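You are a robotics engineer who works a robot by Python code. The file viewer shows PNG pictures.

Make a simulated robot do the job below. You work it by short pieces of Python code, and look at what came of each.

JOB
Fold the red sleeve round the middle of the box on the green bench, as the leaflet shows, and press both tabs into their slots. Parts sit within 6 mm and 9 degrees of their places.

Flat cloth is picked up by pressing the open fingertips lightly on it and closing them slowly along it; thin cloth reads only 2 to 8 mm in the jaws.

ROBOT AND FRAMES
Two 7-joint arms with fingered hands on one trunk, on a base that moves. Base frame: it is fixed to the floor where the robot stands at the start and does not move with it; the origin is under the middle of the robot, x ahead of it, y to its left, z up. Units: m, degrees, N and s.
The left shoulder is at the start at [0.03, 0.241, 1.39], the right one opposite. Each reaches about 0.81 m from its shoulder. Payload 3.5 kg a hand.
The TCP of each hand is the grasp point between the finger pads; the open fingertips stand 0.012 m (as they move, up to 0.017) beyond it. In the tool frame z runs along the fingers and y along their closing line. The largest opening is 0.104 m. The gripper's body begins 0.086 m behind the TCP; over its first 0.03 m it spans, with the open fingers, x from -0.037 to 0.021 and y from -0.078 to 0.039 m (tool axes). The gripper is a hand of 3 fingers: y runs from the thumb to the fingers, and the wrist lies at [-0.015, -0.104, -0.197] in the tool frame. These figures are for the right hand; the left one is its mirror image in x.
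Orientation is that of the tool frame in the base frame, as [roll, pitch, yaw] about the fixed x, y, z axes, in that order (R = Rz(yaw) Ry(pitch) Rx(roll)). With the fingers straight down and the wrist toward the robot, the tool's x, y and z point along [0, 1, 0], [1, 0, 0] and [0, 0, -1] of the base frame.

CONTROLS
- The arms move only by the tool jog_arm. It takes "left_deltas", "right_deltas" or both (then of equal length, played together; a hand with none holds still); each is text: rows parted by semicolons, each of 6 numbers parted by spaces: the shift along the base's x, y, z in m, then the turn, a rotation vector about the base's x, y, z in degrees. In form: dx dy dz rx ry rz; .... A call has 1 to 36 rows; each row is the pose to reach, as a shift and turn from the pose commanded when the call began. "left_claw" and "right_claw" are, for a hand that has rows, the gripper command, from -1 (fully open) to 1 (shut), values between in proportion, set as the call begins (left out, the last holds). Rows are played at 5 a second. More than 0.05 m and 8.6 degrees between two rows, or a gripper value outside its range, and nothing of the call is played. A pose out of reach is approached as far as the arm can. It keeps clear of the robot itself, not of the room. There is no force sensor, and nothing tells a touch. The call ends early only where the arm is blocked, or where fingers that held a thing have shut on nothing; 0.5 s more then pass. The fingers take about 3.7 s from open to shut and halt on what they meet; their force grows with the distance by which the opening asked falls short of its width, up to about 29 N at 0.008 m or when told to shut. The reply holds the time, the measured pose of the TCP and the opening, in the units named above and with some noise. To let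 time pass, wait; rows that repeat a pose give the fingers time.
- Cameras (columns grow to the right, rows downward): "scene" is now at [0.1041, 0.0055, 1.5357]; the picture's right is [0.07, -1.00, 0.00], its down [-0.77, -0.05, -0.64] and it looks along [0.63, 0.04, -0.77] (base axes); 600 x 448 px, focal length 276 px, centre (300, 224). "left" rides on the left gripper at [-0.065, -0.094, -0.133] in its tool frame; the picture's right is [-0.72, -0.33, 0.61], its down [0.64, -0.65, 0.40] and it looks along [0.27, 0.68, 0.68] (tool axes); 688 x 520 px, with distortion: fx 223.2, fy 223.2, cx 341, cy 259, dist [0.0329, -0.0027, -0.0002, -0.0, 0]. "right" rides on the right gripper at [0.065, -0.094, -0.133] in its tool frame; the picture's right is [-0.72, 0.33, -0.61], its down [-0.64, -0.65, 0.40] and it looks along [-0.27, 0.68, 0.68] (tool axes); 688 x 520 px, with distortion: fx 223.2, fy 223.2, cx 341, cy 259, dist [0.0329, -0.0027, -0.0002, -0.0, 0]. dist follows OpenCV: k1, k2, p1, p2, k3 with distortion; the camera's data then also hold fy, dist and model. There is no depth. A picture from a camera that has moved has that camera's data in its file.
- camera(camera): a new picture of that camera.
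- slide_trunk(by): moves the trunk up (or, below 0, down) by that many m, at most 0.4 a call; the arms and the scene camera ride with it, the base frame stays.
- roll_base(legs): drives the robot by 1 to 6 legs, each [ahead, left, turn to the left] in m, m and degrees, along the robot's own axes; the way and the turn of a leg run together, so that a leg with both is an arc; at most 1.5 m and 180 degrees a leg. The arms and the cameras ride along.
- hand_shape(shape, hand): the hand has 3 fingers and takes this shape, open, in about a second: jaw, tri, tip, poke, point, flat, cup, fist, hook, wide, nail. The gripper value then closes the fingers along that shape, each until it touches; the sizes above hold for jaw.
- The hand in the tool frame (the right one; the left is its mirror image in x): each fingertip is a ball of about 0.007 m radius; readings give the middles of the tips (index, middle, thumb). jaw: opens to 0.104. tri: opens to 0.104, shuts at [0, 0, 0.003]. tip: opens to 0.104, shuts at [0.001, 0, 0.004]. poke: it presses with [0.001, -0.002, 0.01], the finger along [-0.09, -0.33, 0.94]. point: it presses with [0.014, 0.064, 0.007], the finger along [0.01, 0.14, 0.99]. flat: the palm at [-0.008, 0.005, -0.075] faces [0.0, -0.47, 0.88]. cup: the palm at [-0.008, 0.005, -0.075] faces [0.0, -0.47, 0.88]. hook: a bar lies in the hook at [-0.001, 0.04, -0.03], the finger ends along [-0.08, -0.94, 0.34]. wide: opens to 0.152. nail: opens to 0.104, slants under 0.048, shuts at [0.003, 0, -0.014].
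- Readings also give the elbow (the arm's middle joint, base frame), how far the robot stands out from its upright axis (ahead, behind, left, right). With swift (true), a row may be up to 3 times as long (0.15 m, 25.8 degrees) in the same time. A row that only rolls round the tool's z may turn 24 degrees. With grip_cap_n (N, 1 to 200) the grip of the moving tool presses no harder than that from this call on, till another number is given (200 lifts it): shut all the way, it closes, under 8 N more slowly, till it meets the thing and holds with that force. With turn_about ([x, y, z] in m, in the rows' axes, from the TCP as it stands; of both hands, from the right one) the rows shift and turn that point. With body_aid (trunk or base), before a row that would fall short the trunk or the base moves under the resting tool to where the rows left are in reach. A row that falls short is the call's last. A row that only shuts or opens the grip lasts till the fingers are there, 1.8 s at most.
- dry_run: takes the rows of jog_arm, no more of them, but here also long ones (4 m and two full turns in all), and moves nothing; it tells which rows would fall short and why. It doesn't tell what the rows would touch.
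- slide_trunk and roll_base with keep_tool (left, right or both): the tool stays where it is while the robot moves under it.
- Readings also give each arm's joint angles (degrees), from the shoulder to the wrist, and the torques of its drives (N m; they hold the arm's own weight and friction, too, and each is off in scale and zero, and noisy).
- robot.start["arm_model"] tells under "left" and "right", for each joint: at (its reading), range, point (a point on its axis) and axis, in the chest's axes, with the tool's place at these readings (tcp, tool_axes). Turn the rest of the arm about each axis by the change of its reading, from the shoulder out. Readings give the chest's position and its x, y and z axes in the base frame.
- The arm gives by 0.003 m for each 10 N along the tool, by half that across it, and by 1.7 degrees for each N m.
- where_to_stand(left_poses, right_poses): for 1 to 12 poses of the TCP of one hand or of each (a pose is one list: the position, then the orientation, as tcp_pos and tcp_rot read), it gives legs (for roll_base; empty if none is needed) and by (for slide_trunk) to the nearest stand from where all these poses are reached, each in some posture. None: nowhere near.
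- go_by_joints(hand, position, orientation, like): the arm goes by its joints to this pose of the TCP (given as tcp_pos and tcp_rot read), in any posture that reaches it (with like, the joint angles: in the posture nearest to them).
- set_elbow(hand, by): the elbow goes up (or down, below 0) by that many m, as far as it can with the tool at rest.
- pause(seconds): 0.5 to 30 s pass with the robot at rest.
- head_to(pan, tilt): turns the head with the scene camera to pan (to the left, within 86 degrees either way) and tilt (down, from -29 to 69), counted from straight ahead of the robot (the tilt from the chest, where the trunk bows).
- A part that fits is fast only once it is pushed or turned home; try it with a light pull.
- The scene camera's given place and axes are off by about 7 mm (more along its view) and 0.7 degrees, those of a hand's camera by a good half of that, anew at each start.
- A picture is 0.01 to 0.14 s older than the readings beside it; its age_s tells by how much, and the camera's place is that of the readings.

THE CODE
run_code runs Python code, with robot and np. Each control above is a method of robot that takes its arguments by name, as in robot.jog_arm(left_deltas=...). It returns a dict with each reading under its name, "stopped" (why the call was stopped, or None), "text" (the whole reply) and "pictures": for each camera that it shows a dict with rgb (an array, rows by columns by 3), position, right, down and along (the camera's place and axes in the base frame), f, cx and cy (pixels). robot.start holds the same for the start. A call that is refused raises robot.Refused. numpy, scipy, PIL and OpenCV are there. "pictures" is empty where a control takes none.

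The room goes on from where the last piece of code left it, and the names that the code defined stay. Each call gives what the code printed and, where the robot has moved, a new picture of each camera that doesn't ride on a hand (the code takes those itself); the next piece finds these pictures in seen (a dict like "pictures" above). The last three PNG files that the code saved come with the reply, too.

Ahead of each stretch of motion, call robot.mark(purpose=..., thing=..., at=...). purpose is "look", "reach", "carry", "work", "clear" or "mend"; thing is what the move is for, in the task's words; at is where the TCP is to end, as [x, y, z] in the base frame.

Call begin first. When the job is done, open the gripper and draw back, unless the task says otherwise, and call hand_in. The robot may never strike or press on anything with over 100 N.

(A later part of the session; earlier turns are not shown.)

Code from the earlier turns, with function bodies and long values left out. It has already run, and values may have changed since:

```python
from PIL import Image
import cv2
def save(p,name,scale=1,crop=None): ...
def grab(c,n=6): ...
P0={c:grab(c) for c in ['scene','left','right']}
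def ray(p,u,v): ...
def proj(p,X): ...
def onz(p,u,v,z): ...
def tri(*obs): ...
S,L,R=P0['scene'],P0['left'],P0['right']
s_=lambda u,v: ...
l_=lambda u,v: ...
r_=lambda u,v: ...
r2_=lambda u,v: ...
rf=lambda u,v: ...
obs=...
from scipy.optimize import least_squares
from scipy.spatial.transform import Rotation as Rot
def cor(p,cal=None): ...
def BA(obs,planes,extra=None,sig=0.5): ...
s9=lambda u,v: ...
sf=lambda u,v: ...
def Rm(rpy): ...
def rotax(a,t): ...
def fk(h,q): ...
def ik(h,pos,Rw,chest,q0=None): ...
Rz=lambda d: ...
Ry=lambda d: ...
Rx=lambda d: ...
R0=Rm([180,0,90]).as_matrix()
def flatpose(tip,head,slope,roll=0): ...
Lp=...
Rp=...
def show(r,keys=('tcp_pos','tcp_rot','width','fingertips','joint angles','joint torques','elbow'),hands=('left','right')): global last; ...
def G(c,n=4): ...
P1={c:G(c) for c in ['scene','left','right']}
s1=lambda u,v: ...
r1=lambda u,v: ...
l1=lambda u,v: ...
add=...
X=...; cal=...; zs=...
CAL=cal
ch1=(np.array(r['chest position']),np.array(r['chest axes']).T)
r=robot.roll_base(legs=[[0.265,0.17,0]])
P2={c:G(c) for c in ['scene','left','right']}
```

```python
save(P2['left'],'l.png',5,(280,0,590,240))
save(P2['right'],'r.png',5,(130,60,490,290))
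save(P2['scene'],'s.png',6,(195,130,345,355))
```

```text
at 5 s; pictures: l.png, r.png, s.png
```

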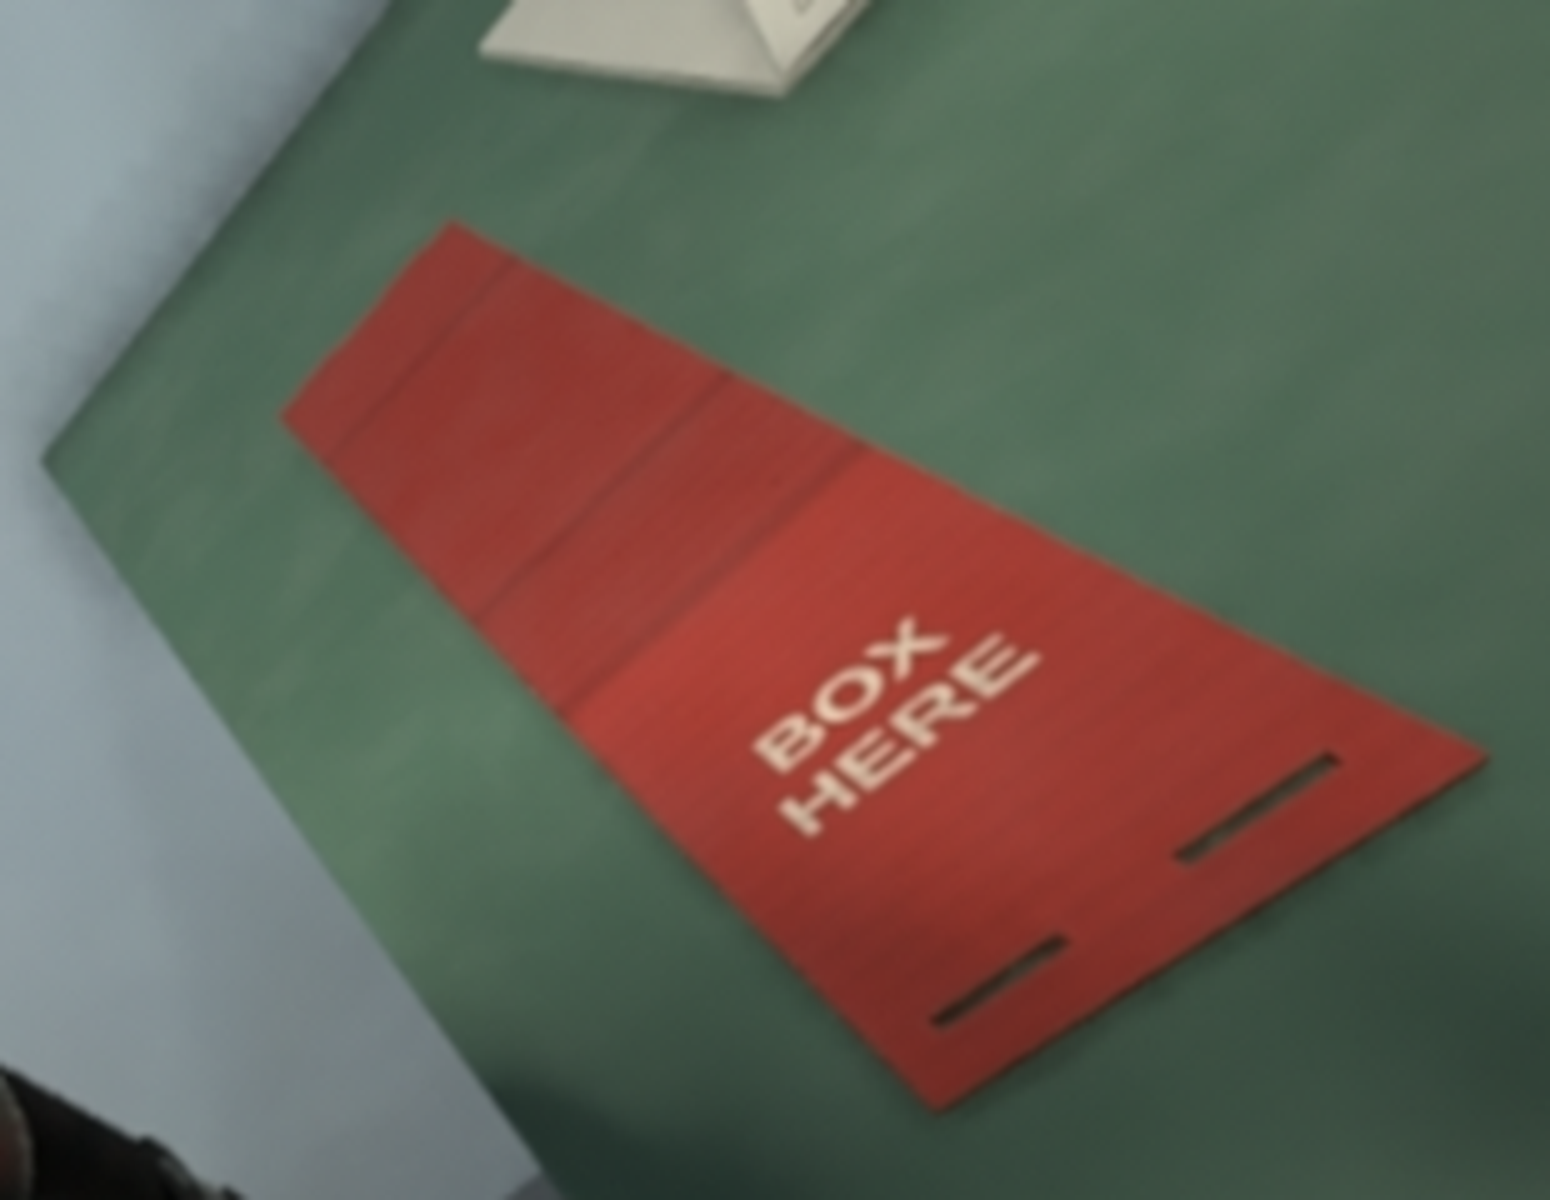

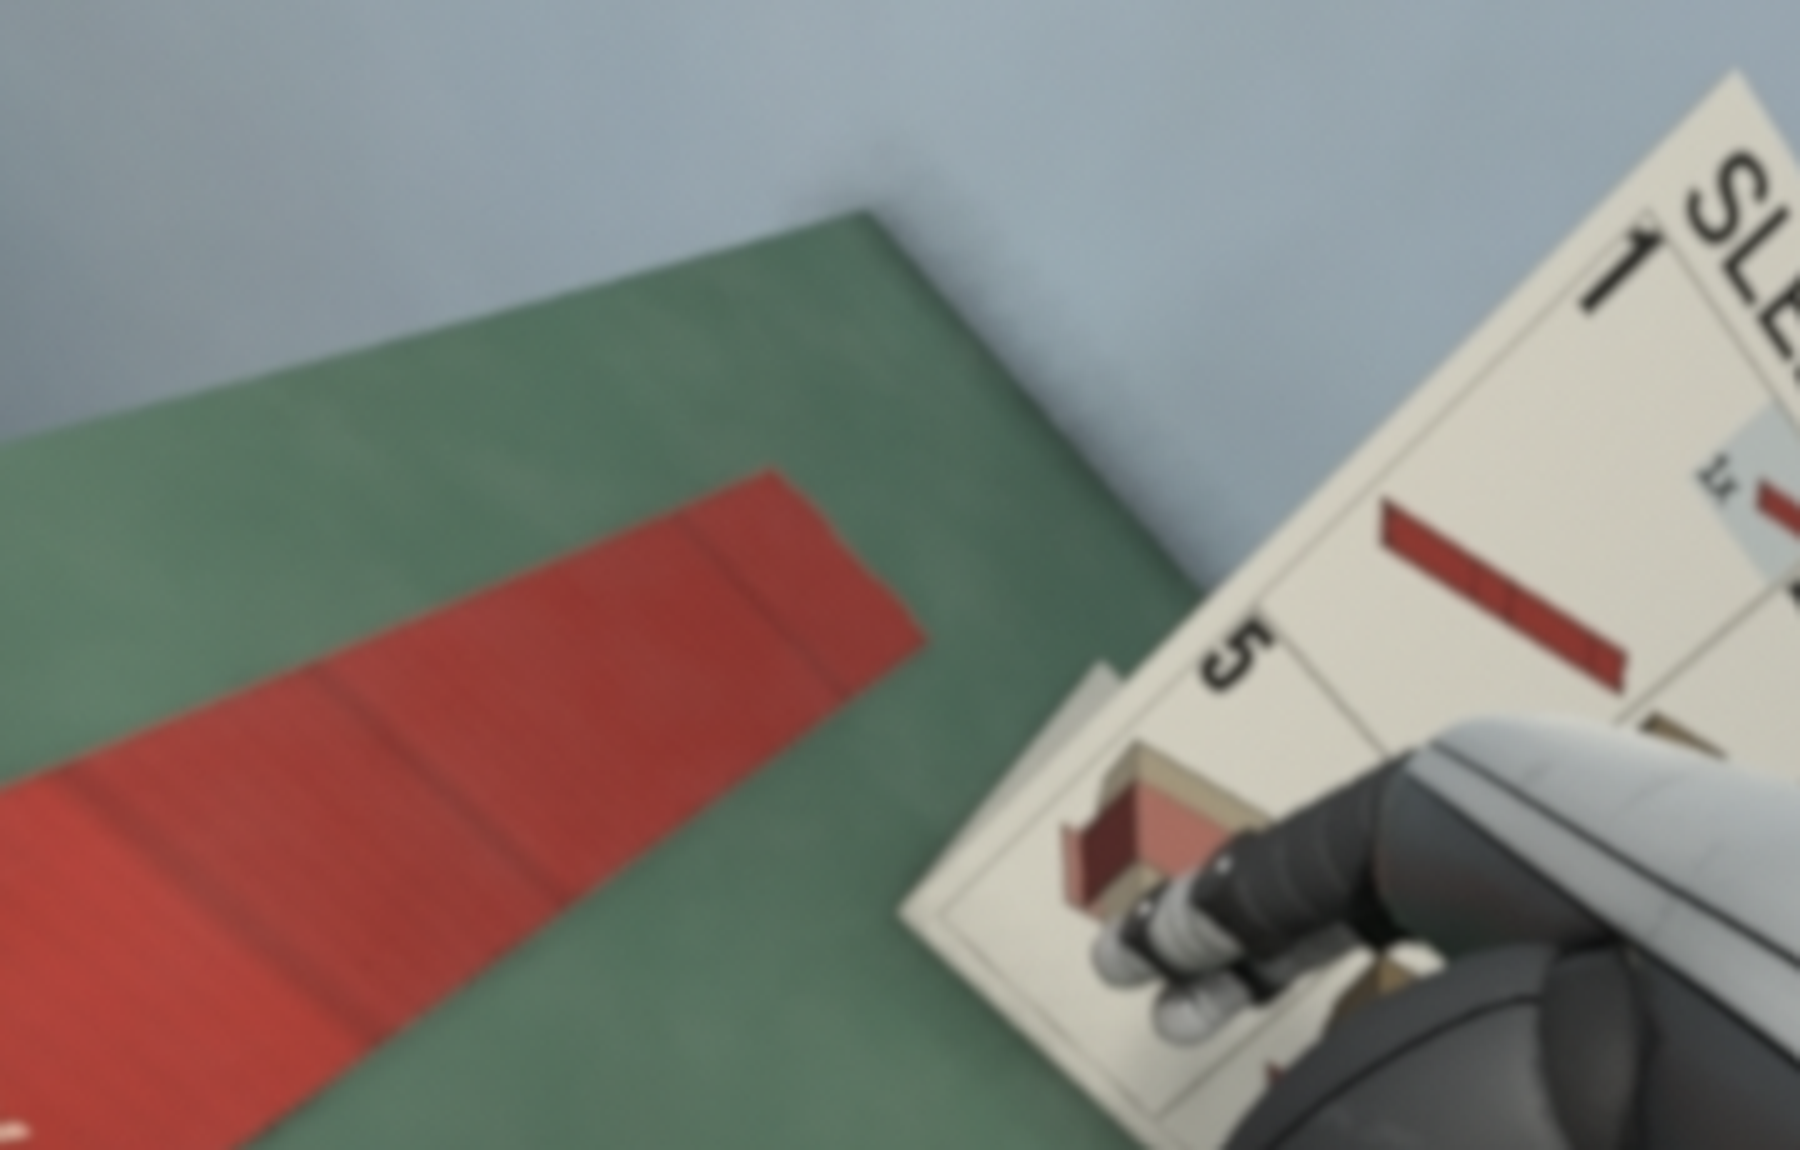

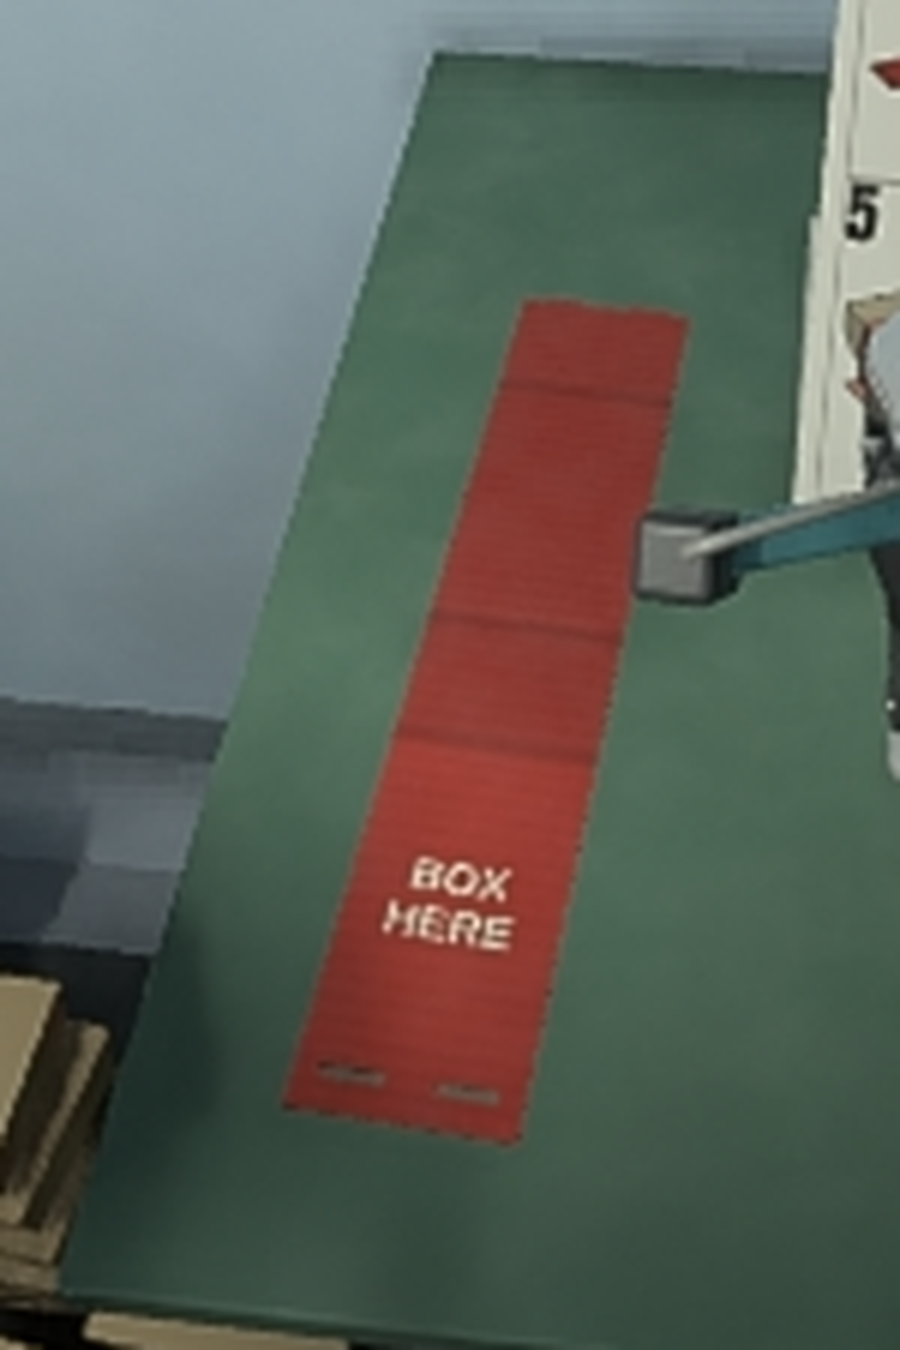

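```python
s2=lambda u,v:(P2['scene'],195+u/6,130+v/6)
r2=lambda u,v:(P2['right'],130+u/5,60+v/5)
l2=lambda u,v:(P2['left'],280+u/5,v/5)
s2f=lambda u,v:(P2['scene'],u/2.5,v/2.5)
r2f=lambda u,v:(P2['right'],u/2,v/2)
add={'nl':[s2(282,1106),l2(936,1113)],'nr':[s2(520,1143),l2(1495,755)],
'fl':[s2(523,299),r2(773,468),l2(279,417)],'fr':[s2(691,317),r2(931,640),l2(451,218)],
'c1l':[s2(394,732),r2(68,768),l2(560,713)],'c1r':[s2(598,759),r2(385,1040),l2(866,443)],
'c2l':[s2(429,614),r2(315,664),l2(471,620)],'c2r':[s2(623,638),r2(570,904),l2(733,370)],
'c3l':[s2(497,384),r2(676,511),l2(325,466)],'c3r':[s2(672,404),r2(852,698),l2(518,254)],
'leaf_bl':[r2(894,912),l2(782,98)],'leaf_tl':[r2(1737,64),s2f(848,210)],'bench_fl':[s2(434,52),r2(865,208),l2(39,459)],
'bench_nl':[s2(57,1287),(P2['left'],908/2,648/2)],'leaf_br':[r2f(932,776),s2f(1246,571)],
'box_nr':[s2f(1238,743)],'box_fr':[s2f(1184,606),r2f(916,820)],'box_nl':[r2f(704,958)]}
for k in add:obs[k]+=add[k]
def BA2(obs,planes,old,sig=0.4,rects=()):
    names=list(obs); X0=np.array([tri(*[(cor(p),u,v) for p,u,v in obs[k]])[0] for k in names])
    cams=['scene','left','right']
    pl_={id(p):p for k in names for p,_,_ in obs[k]};ids=list(pl_)
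    sg={'scene':np.r_[.004,.004,.007,[np.radians(.5)]*3],'left':np.r_[.0025,.0025,.004,[np.radians(.3)]*3]};sg['right']=sg['left']
    n1=18+len(planes);n2=n1+3;n3=n2+6*len(ids)
    byp={i:[(names.index(k),u,v) for k in names for p,u,v in obs[k] if id(p)==i] for i in ids}
    byp={i:np.array(v) for i,v in byp.items()}
    oldids=[id(p) for p in old]
    def f(x):
        cal={c:x[6*i:6*i+6] for i,c in enumerate(cams)};X=x[n3:].reshape(-1,3);r=[]
        for c in cams:r+=list(cal[c]/sg[c])
        od=x[n1:n2];r+=list(od/[.002,.002,.003])
        for j,i in enumerate(ids):
            p=pl_[i];e=x[n2+6*j:n2+6*j+6];r+=list(e/np.r_[[.0006]*3,[.001]*3])
            q=cor(p,{p['cam']:cal[p['cam']]+e});Y=X[byp[i][:,0].astype(int)]
            if i in oldids:Y=Y@Rz(np.degrees(od[2])).T+[od[0],od[1],0]
            r+=list(((proj(q,Y)-byp[i][:,1:])/sig).ravel())
        for z,pl in zip(x[18:n1],planes):r+=[(X[names.index(k)][2]-z-d)/0.0005 for k,d in pl.items()]
        return np.array(r)
    x0=np.r_[np.concatenate([CAL[c] for c in cams]),[np.mean([X0[names.index(k)][2] for k in pl]) for pl in planes],np.zeros(n3-n1),X0.ravel()]
    s=least_squares(f,x0,loss='soft_l1',f_scale=2,x_scale=0.01)
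    sd=np.sqrt(np.diag(np.linalg.inv(s.jac.T@s.jac)));x=s.x
    print('cost',s.cost,len(s.fun),'sd z',sd[18:n1],'odo',x[n1:n2]);print(sd[:18])
    return {c:x[6*i:6*i+6] for i,c in enumerate(cams)},x[18:n1],dict(zip(names,x[n3:].reshape(-1,3)))
pl1={k:0.0015 for k in ['nl','nr','c1l','c1r','c2l','c2r','c3l','c3r','fl','fr']};pl1.update({k:0 for k in ['bench_fl','bench_nl']})
pl2={k:0 for k in ['box_nl','box_nr','box_fl','box_fr']}
OLD=list(P0.values())+list(P1.values())
cal,zs,X=BA2(obs,[pl1,pl2],OLD)
print(cal,zs)
for k in X:print(k,X[k])
CAL=cal
o=(X['nl']+X['nr'])/2;e1=(X['fl']+X['fr'])/2-o;e1[2]=0;e1/=np.linalg.norm(e1);e2=np.cross([0,0,1],e1)
print('heading',np.degrees(np.arctan2(e1[1],e1[0])),o)
for k in pl1:print(k,((X[k]-o)@e1).round(4),((X[k]-o)@e2).round(4))
for u,v in [(926,1021),(938,1029),(1058,932),(1072,941),(1170,856),(1186,865),(1326,751),(1345,761),(753,750),(1042,656),(808,838),(915,618)]:
    p,a,b=l2(u,v);Y=onz(cor(p),a,b,zs[0]+.0015);print(u,v,((Y-o)@e1).round(4),((Y-o)@e2).round(4))
```

```text
cost 90.971538319904 353 sd z [0.0025 0.0026] odo [ 0.0002  0.0003 -0.001 ]
[0.0022 0.0021 0.0028 0.0023 0.0027 0.0031 0.0018 0.0018 0.0026 0.0023 0.0022 0.0029 0.0018 0.0018 0.0026 0.0024 0.0023 0.0027]
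{'scene': array([ 0.0003,  0.0025,  0.0068, -0.0191,  0.0016,  0.0119]), 'left': array([-0.0017, -0.0012, -0.0002, -0.0026,  0.0001, -0.0022]), 'right': array([-0.0003,  0.0008, -0.0004,  0.001 , -0.0043,  0.0028])} [0.7977 0.851 ]
nl [0.6209 0.3036 0.799 ]
nr [0.6116 0.2226 0.799 ]
fl [1.0182 0.2581 0.7991]
fr [1.0092 0.1773 0.7993]
c1l [0.7699 0.2858 0.7994]
c1r [0.7603 0.2068 0.7993]
box_nl [ 0.6585 -0.0135  0.8511]
box_nr [ 0.6574 -0.18    0.851 ]
box_fl [ 0.7855 -0.0157  0.851 ]
box_fr [ 0.7824 -0.1823  0.8507]
box_nl_b [ 0.6698 -0.019   0.8044]
leaf_bl [0.8907 0.1304 0.7987]
leaf_tl [1.0371 0.1206 1.0657]
leaf_br [ 0.8642 -0.2922  0.8019]
bench_fl [1.2191 0.3263 0.7975]
bench_nl [0.561  0.3654 0.7975]
c2l [0.8281 0.279  0.7992]
c2r [0.8179 0.1997 0.7995]
c3l [0.9628 0.2641 0.799 ]
c3r [0.9519 0.184  0.7994]
heading -6.520862313750955 [0.6163 0.2631 0.799 ]
nl 0.0 0.0408
nr -0.0 -0.0408
c1l 0.1501 0.0399
c1r 0.1495 -0.0396
c2l 0.2087 0.0398
c2r 0.2075 -0.0402
c3l 0.3441 0.0403
c3r 0.3424 -0.0405
fl 0.3999 0.0406
fr 0.4002 -0.0406
bench_fl 0.5918 0.1313
bench_nl -0.0665 0.0953
926 1021 0.0161 0.0319
938 1029 0.0133 0.0315
1058 932 0.016 0.009
1072 941 0.013 0.0088
1170 856 0.016 -0.0088
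1186 865 0.0129 -0.009
1326 751 0.0159 -0.0314
1345 761 0.0125 -0.0315
753 750 0.0969 0.018
1042 656 0.0674 -0.0233
808 838 0.0673 0.0232
915 618 0.0966 -0.0177
at 5 s; pictures: none, as the robot has not moved
```

```python
robot.mark(purpose='reach',thing='red sleeve',at=[0.86,0.29,0.81])
r=robot.hand_shape(shape='flat',hand='left')
robot.mark(purpose='reach',thing='box',at=[0.721,-0.098,0.82])
r=robot.hand_shape(shape='wide',hand='right');show(r)
P3={c:G(c,3) for c in ['scene','left','right']}
save(P3['scene'],'s.png',5,(0,200,300,400));save(P3['left'],'l.png',2);save(P3['right'],'r.png',2)
```

```text
t 6.9 stopped None
  left tcp_pos [0.6035, 0.4149, 0.8486]
  left tcp_rot [-175.5, -0.1, 89.6]
  left width 0.0961
  left fingertips [[-0.0127, 0.0961, -0.0258], [0.0106, 0.1049, -0.0191], [-0.0399, 0.0577, -0.0471]]
  left joint angles [-10.5, 28.2, -7.0, 143.8, 12.0, -89.2, 26.4]
  left joint torques [2.25, 3.31, 1.89, 4.17, -0.21, 0.61, 0.07]
  left elbow [0.2854, 0.5506, 0.9472]
  right tcp_pos [0.7418, 0.1046, 0.9306]
  right tcp_rot [-180.0, 0.1, 89.6]
  right width 0.1504
  right fingertips [[0.006, 0.0819, -0.0125], [-0.0114, 0.0821, -0.013], [-0.0003, -0.0829, -0.0136]]
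  right joint angles [30.8, -2.1, -32.9, 117.3, -9.3, -107.0, 29.1]
  right joint torques [7.62, -3.52, 1.11, 3.28, -0.17, 0.54, -0.16]
  right elbow [0.4787, -0.0461, 0.9434]
 base [0.2744, 0.1679, -0.3] chest [0.3165, 0.1698, 1.2113] [0.9924, -0.0068, -0.123]
at 7 s; pictures: scene, s.png, l.png, r.png
```

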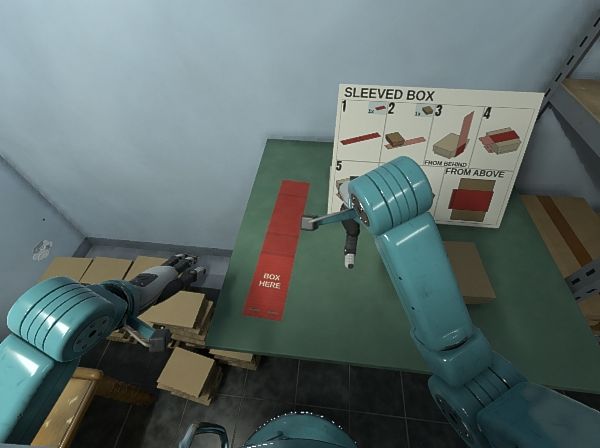

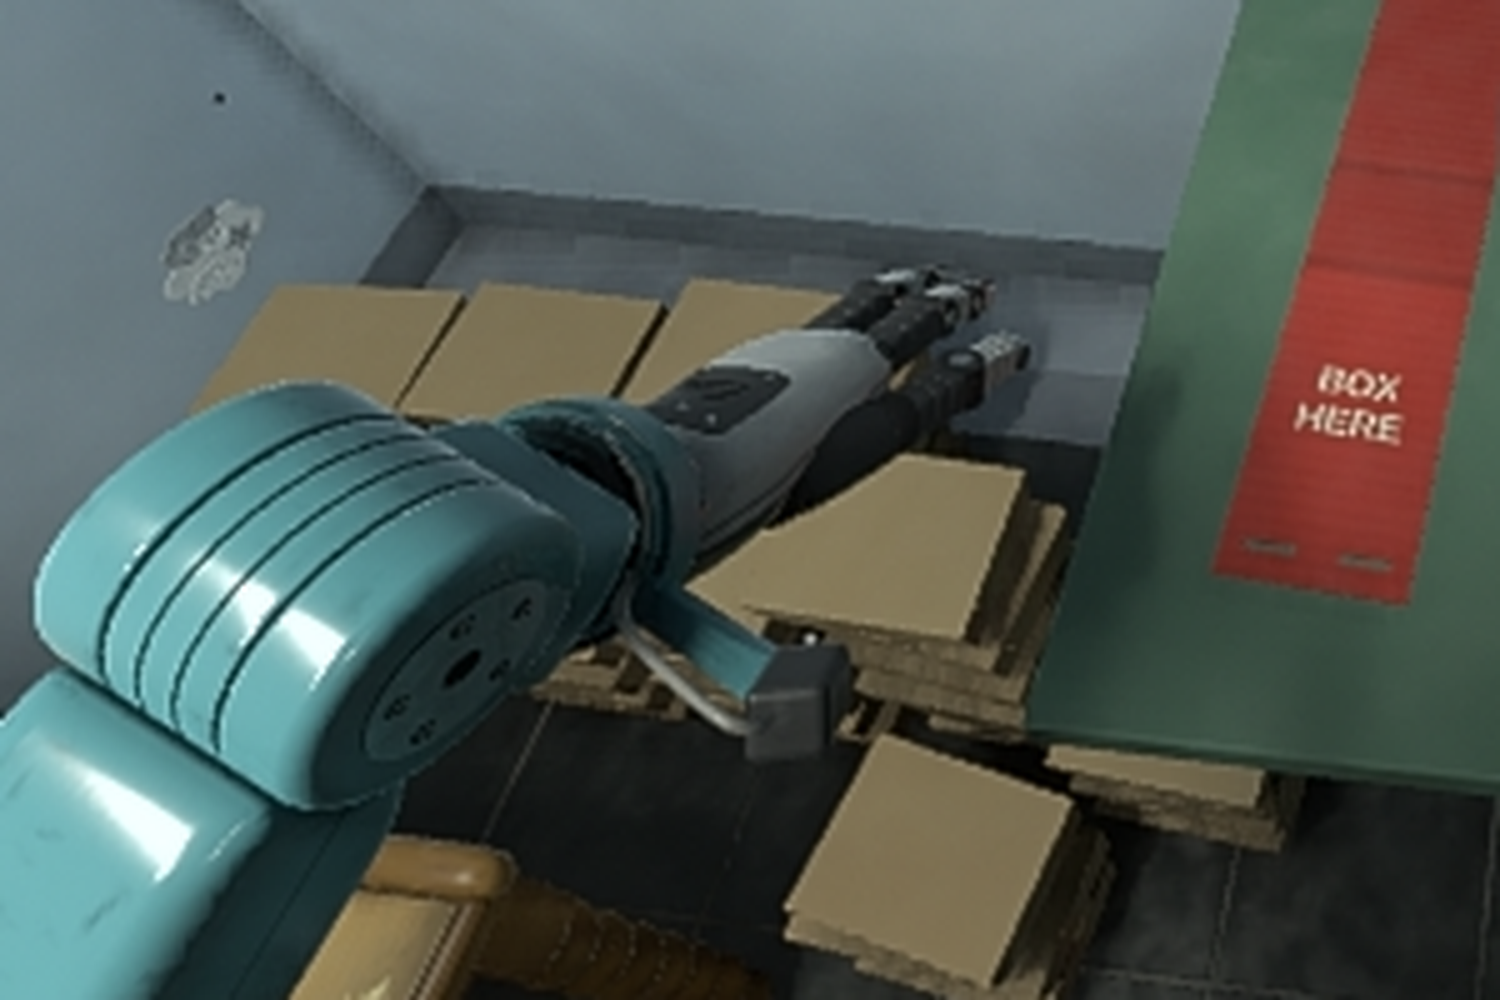

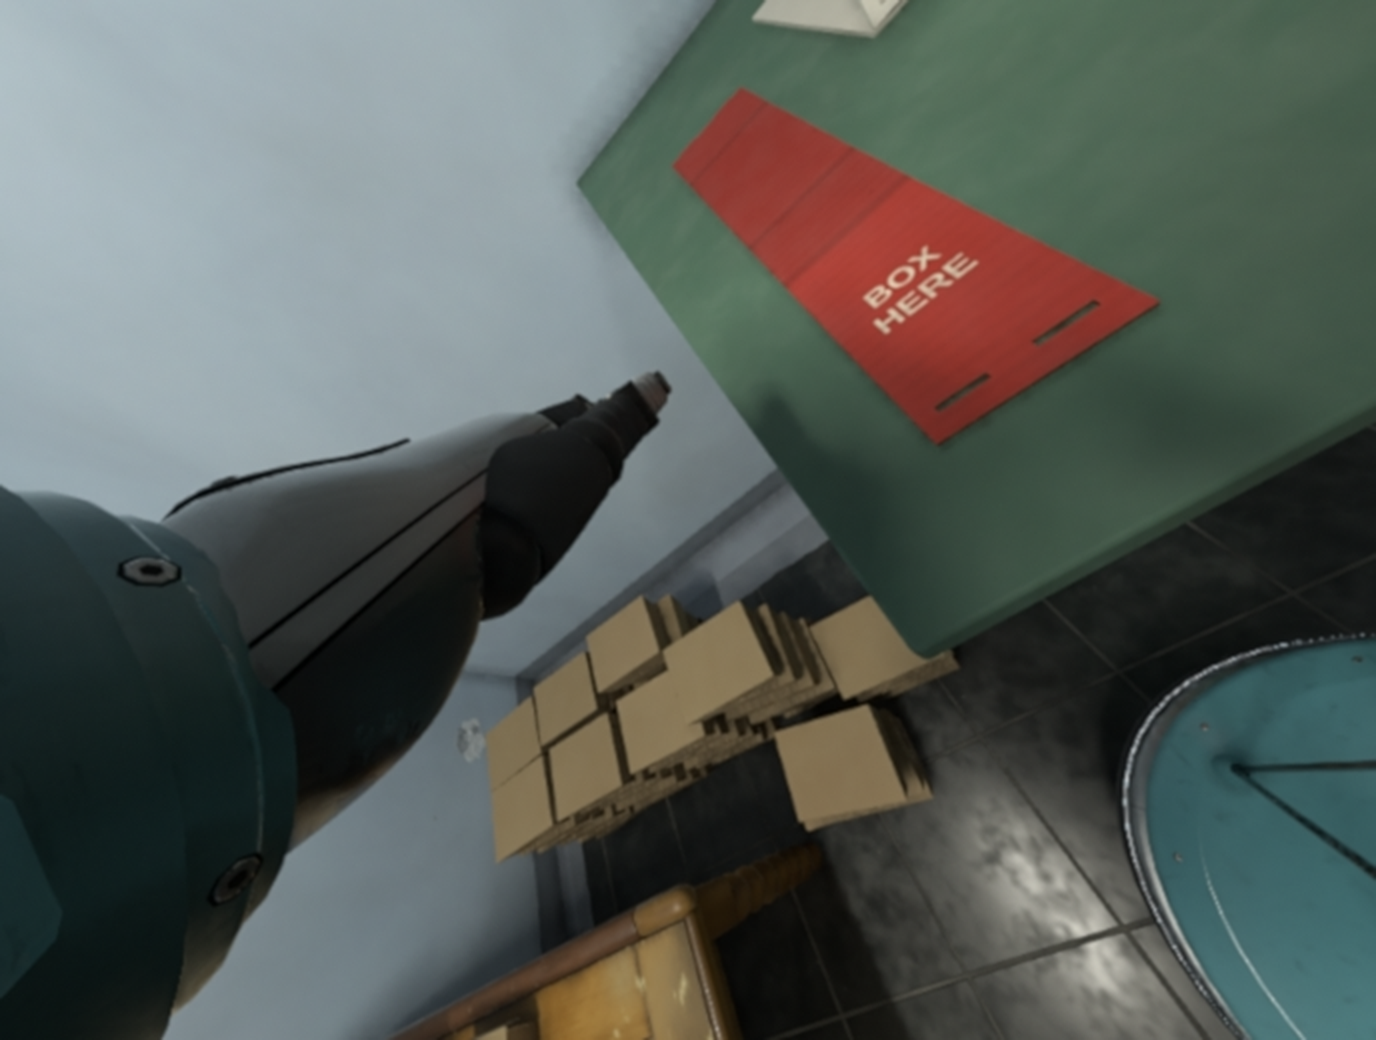

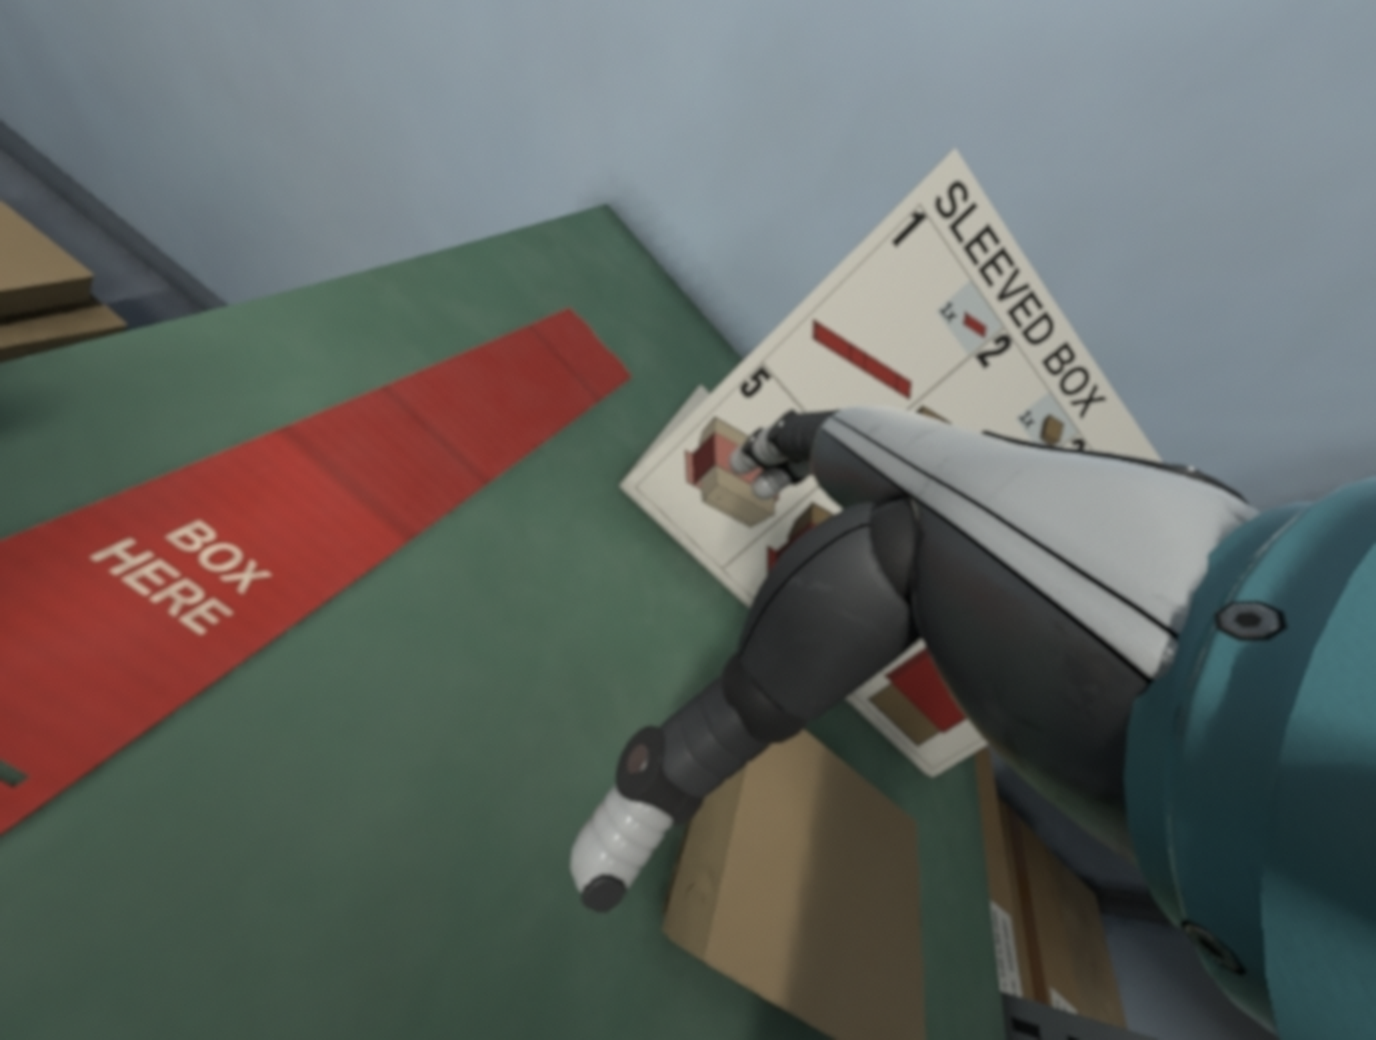

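```python
from scipy.interpolate import PchipInterpolator
def meas(h,r=None):
    r=r or last; return np.array(r[h+'_tcp_pos']),Rm(r[h+'_tcp_rot']).as_matrix()
CMD={h:meas(h) for h in ('left','right')}
def tips(h,r=None):
    r=r or last;p,Rw=meas(h,r);return p+np.array(r[h+'_fingertips'])@Rw.T
def path(h,wps,n,ref=(0,0,0),ts=None,ease=True):
    """smooth path through absolute poses; ref = tool point that is interpolated"""
    ref=np.array(ref,float);P=[CMD[h]]+list(wps);Ra=P[0][1]
    V=np.array([np.r_[np.array(p)+Rw@ref,Rot.from_matrix(Rw@Ra.T).as_rotvec()] for p,Rw in P])
    if ts is None:
        d=np.diff(V,axis=0);ts=np.r_[0,np.cumsum(np.maximum(np.linalg.norm(d[:,:3],axis=1)/.05,np.linalg.norm(d[:,3:],axis=1)/.15)+1e-6)]
    ts=np.array(ts,float)/ts[-1];f=PchipInterpolator(ts,V);u=np.arange(1,n+1)/n
    if ease:u=0.5*u+0.5*(3*u**2-2*u**3)
    out=[]
    for v in f(u):
        Rw=Rot.from_rotvec(v[3:]).as_matrix()@Ra;out.append((v[:3]-Rw@ref,Rw))
    return out
def rows(h,poses):
    p0,Ra=CMD[h]
    return '; '.join(' '.join('%.5f'%x for x in np.r_[p-p0,np.degrees(Rot.from_matrix(Rw@Ra.T).as_rotvec())]) for p,Rw in poses)
def chest(): return np.array(last['chest position']),np.array(last['chest axes']).T
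def check(h,poses,every=3):
    q=last[h+'_joint angles'];P=[CMD[h]]+poses
    print(h,'max step',max(np.linalg.norm(a[0]-b[0]) for a,b in zip(P,P[1:])).round(4),max(np.degrees(Rot.from_matrix(a[1]@b[1].T).magnitude()) for a,b in zip(P,P[1:])).round(1))
    for i,(p,Rw) in enumerate(poses):
        q,e,pts=ik(h,p,Rw,chest(),q)
        if i%every==0 or i==len(poses)-1 or e>1:print('  ',i,np.round(q),round(e,1),'elbow',pts[3].round(3),'wrist',pts[5].round(3))
def dry(left=None,right=None):
    kw={}
    if left:kw['left_deltas']=rows('left',left)
    if right:kw['right_deltas']=rows('right',right)
    t=robot.dry_run(**kw)['text'];print(t);return t
def go(left=None,right=None,**kw):
    if left:kw['left_deltas']=rows('left',left)
    if right:kw['right_deltas']=rows('right',right)
    r=robot.jog_arm(**kw);hs=[h for h,x in (('left',left),('right',right)) if x]
    show(r,hands=hs)
    for h,x in (('left',left),('right',right)):
        if x:
            CMD[h]=(np.array(x[-1][0]),x[-1][1]);p,Rw=meas(h)
            print(' ',h,'err mm',((p-CMD[h][0])*1000).round(1),'deg',np.degrees(Rot.from_matrix(Rw@CMD[h][1].T).as_rotvec()).round(2),'tips',tips(h).round(4).tolist())
    if r['stopped']:print(r['text'])
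    return r
IDX=np.array([-0.0127,0.0961,-0.0258]);MID=np.array([0.0106,0.1049,-0.0191]);FT=(IDX+MID)/2
def at(pt,Rw,ref): return np.array(pt,float)-Rw@np.array(ref),Rw
C0=o+0.082*e1
pt=o+0.31*e1-0.012*e2
Rdrag=Rz(-50)@Rx(16)@R0
print((Rdrag@(IDX-MID)),pt)
Lpath=path('left',[at([pt[0]-.02,pt[1]+.015,0.845],Rz(3)@Rdrag,FT),at([pt[0],pt[1],0.813],Rdrag,FT)],12,FT,ts=[0,.8,1])
BC=np.mean([X[k] for k in pl2],0);print(BC)
Rbox=Rz(-0.75)@R0
Rpath=path('right',[([BC[0],BC[1],0.872],Rbox)],12)
check('left',Lpath);check('right',Rpath);dry(Lpath,Rpath)
```

```text
[-0.0242 -0.0088  0.    ] [0.9229 0.216  0.799 ]
[ 0.7209 -0.0979  0.851 ]
left max step 0.0354 7.3
   0 [ -6.  29. -10. 141.  12. -88.  23.] 0.0 elbow [0.307 0.55  0.942] wrist [0.531 0.423 1.05 ]
   3 [ 12.  27. -22. 124.  16. -81.   7.] 0.0 elbow [0.391 0.54  0.94 ] wrist [0.61  0.396 1.038]
   6 [ 29.  23. -30. 103.  23. -71. -11.] 0.0 elbow [0.468 0.513 0.955] wrist [0.698 0.37  1.026]
   9 [ 38.  18. -33.  86.  29. -63. -22.] 0.0 elbow [0.508 0.487 0.97 ] wrist [0.752 0.355 1.009]
   11 [ 39.  16. -34.  78.  30. -58. -26.] 0.0 elbow [0.515 0.476 0.972] wrist [0.766 0.352 0.986]
right max step 0.0219 0.0
   0 [  30.   -1.  -32.  118.   -8. -106.   28.] 0.0 elbow [ 0.474 -0.054  0.94 ] wrist [0.636 0.08  1.125]
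   3 [  25.    6.  -26.  123.   -3. -104.   26.] 0.0 elbow [ 0.453 -0.089  0.931] wrist [0.631 0.031 1.11 ]
   6 [ 19.  13. -17. 126.   4. -99.  22.] 0.0 elbow [ 0.423 -0.132  0.926] wrist [ 0.625 -0.031  1.092]
   9 [ 14.  19.  -8. 126.  12. -93.  18.] 0.0 elbow [ 0.395 -0.166  0.928] wrist [ 0.619 -0.087  1.076]
   11 [ 11.  21.  -5. 126.  15. -90.  16.] 0.0 elbow [ 0.383 -0.179  0.93 ] wrist [ 0.616 -0.112  1.069]
every row is in reach
left fingertips at the last pose, as now bent (base frame): [[0.911, 0.211, 0.812], [0.935, 0.22, 0.813], [0.86, 0.22, 0.826]]
right fingertips at the last pose, as now bent (base frame): [[0.802, -0.092, 0.886], [0.801, -0.109, 0.886], [0.637, -0.096, 0.888]]
at 7 s; pictures: scene
```

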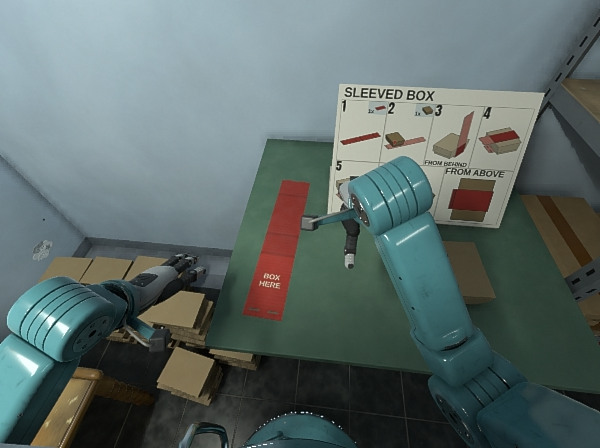

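```python
robot.mark(purpose='reach',thing='red sleeve',at=Lpath[-1][0].tolist())
r=go(Lpath,Rpath)
P4={c:G(c,3) for c in ['scene','left','right']}
def overlay(p,name,scale,crop=None,pts=None,segs=None,rad=0.007,gain=1.0):
    q=cor(p);crop=crop or (0,0,p['rgb'].shape[1],p['rgb'].shape[0])
    im=Image.fromarray(np.clip(p['rgb']*gain,0,255).astype(np.uint8)).crop(crop);im=np.array(im.resize((int(im.width*scale),int(im.height*scale)),Image.LANCZOS))
    T=lambda Y:((proj(q,Y)-crop[:2])*scale-.5)
    if pts is not None:
        for Y in pts:
            z=(Y-q['position'])@q['along']
            if z>0.02:
                c=T(Y)[0];cv2.circle(im,(int(round(c[0])),int(round(c[1]))),max(2,int(rad/z*q['f']*scale)),(255,255,0),1,cv2.LINE_AA)
    for a,b in (segs or []):
        Y=np.linspace(a,b,12);Y=Y[(Y-q['position'])@q['along']>0.4*np.linalg.norm(Y-q['position'],axis=1)]
        if len(Y)>1:cv2.polylines(im,[np.round(T(Y)*16).astype(np.int32)],False,(0,255,255),1,cv2.LINE_AA,4)
    Image.fromarray(im).save(name)
TP=np.r_[tips('left'),tips('right')]
overlay(P4['scene'],'s.png',4,(180,130,560,360),TP);overlay(P4['left'],'l.png',2,None,TP);overlay(P4['right'],'r.png',2,None,TP)
```

```text
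t 10.0 stopped None
  left tcp_pos [0.864, 0.2953, 0.7902]
  left tcp_rot [-180.0, -15.8, 39.9]
  left width 0.0961
  left fingertips [[-0.0127, 0.0961, -0.0258], [0.0105, 0.1063, -0.0187], [-0.0399, 0.0577, -0.0471]]
  left joint angles [39.9, 16.5, -36.0, 77.8, 31.3, -57.3, -25.5]
  left joint torques [11.7, -0.42, 3.15, 4.51, 0.1, 0.71, 0.14]
  left elbow [0.5176, 0.4769, 0.973]
  right tcp_pos [0.7186, -0.0973, 0.8752]
  right tcp_rot [-179.9, 0.0, 89.2]
  right width 0.1523
  right fingertips [[0.0058, 0.0837, -0.0156], [-0.0108, 0.0827, -0.0123], [-0.0001, -0.0832, -0.015]]
  right joint angles [13.0, 33.2, -12.4, 126.4, 20.2, -86.6, 28.4]
  right joint torques [5.65, 3.86, 2.99, 3.55, -0.27, 0.38, -0.1]
  right elbow [0.3907, -0.2326, 0.9576]
 base [0.2744, 0.168, -0.3] chest [0.3164, 0.1699, 1.2116] [0.9924, -0.0068, -0.1228]
  left err mm [ 0.2 -2.3 -1.5] deg [-0.13  0.15 -0.1 ] tips [[0.9109, 0.2092, 0.8116], [0.936, 0.217, 0.8111], [0.8617, 0.2182, 0.8247]]
  right err mm [-2.3  0.6  3.2] deg [ 0.    0.1  -0.05] tips [[0.8024, -0.0927, 0.8907], [0.8012, -0.1093, 0.8874], [0.6354, -0.0962, 0.8903]]
at 10 s; pictures: scene, s.png, l.png, r.png
```

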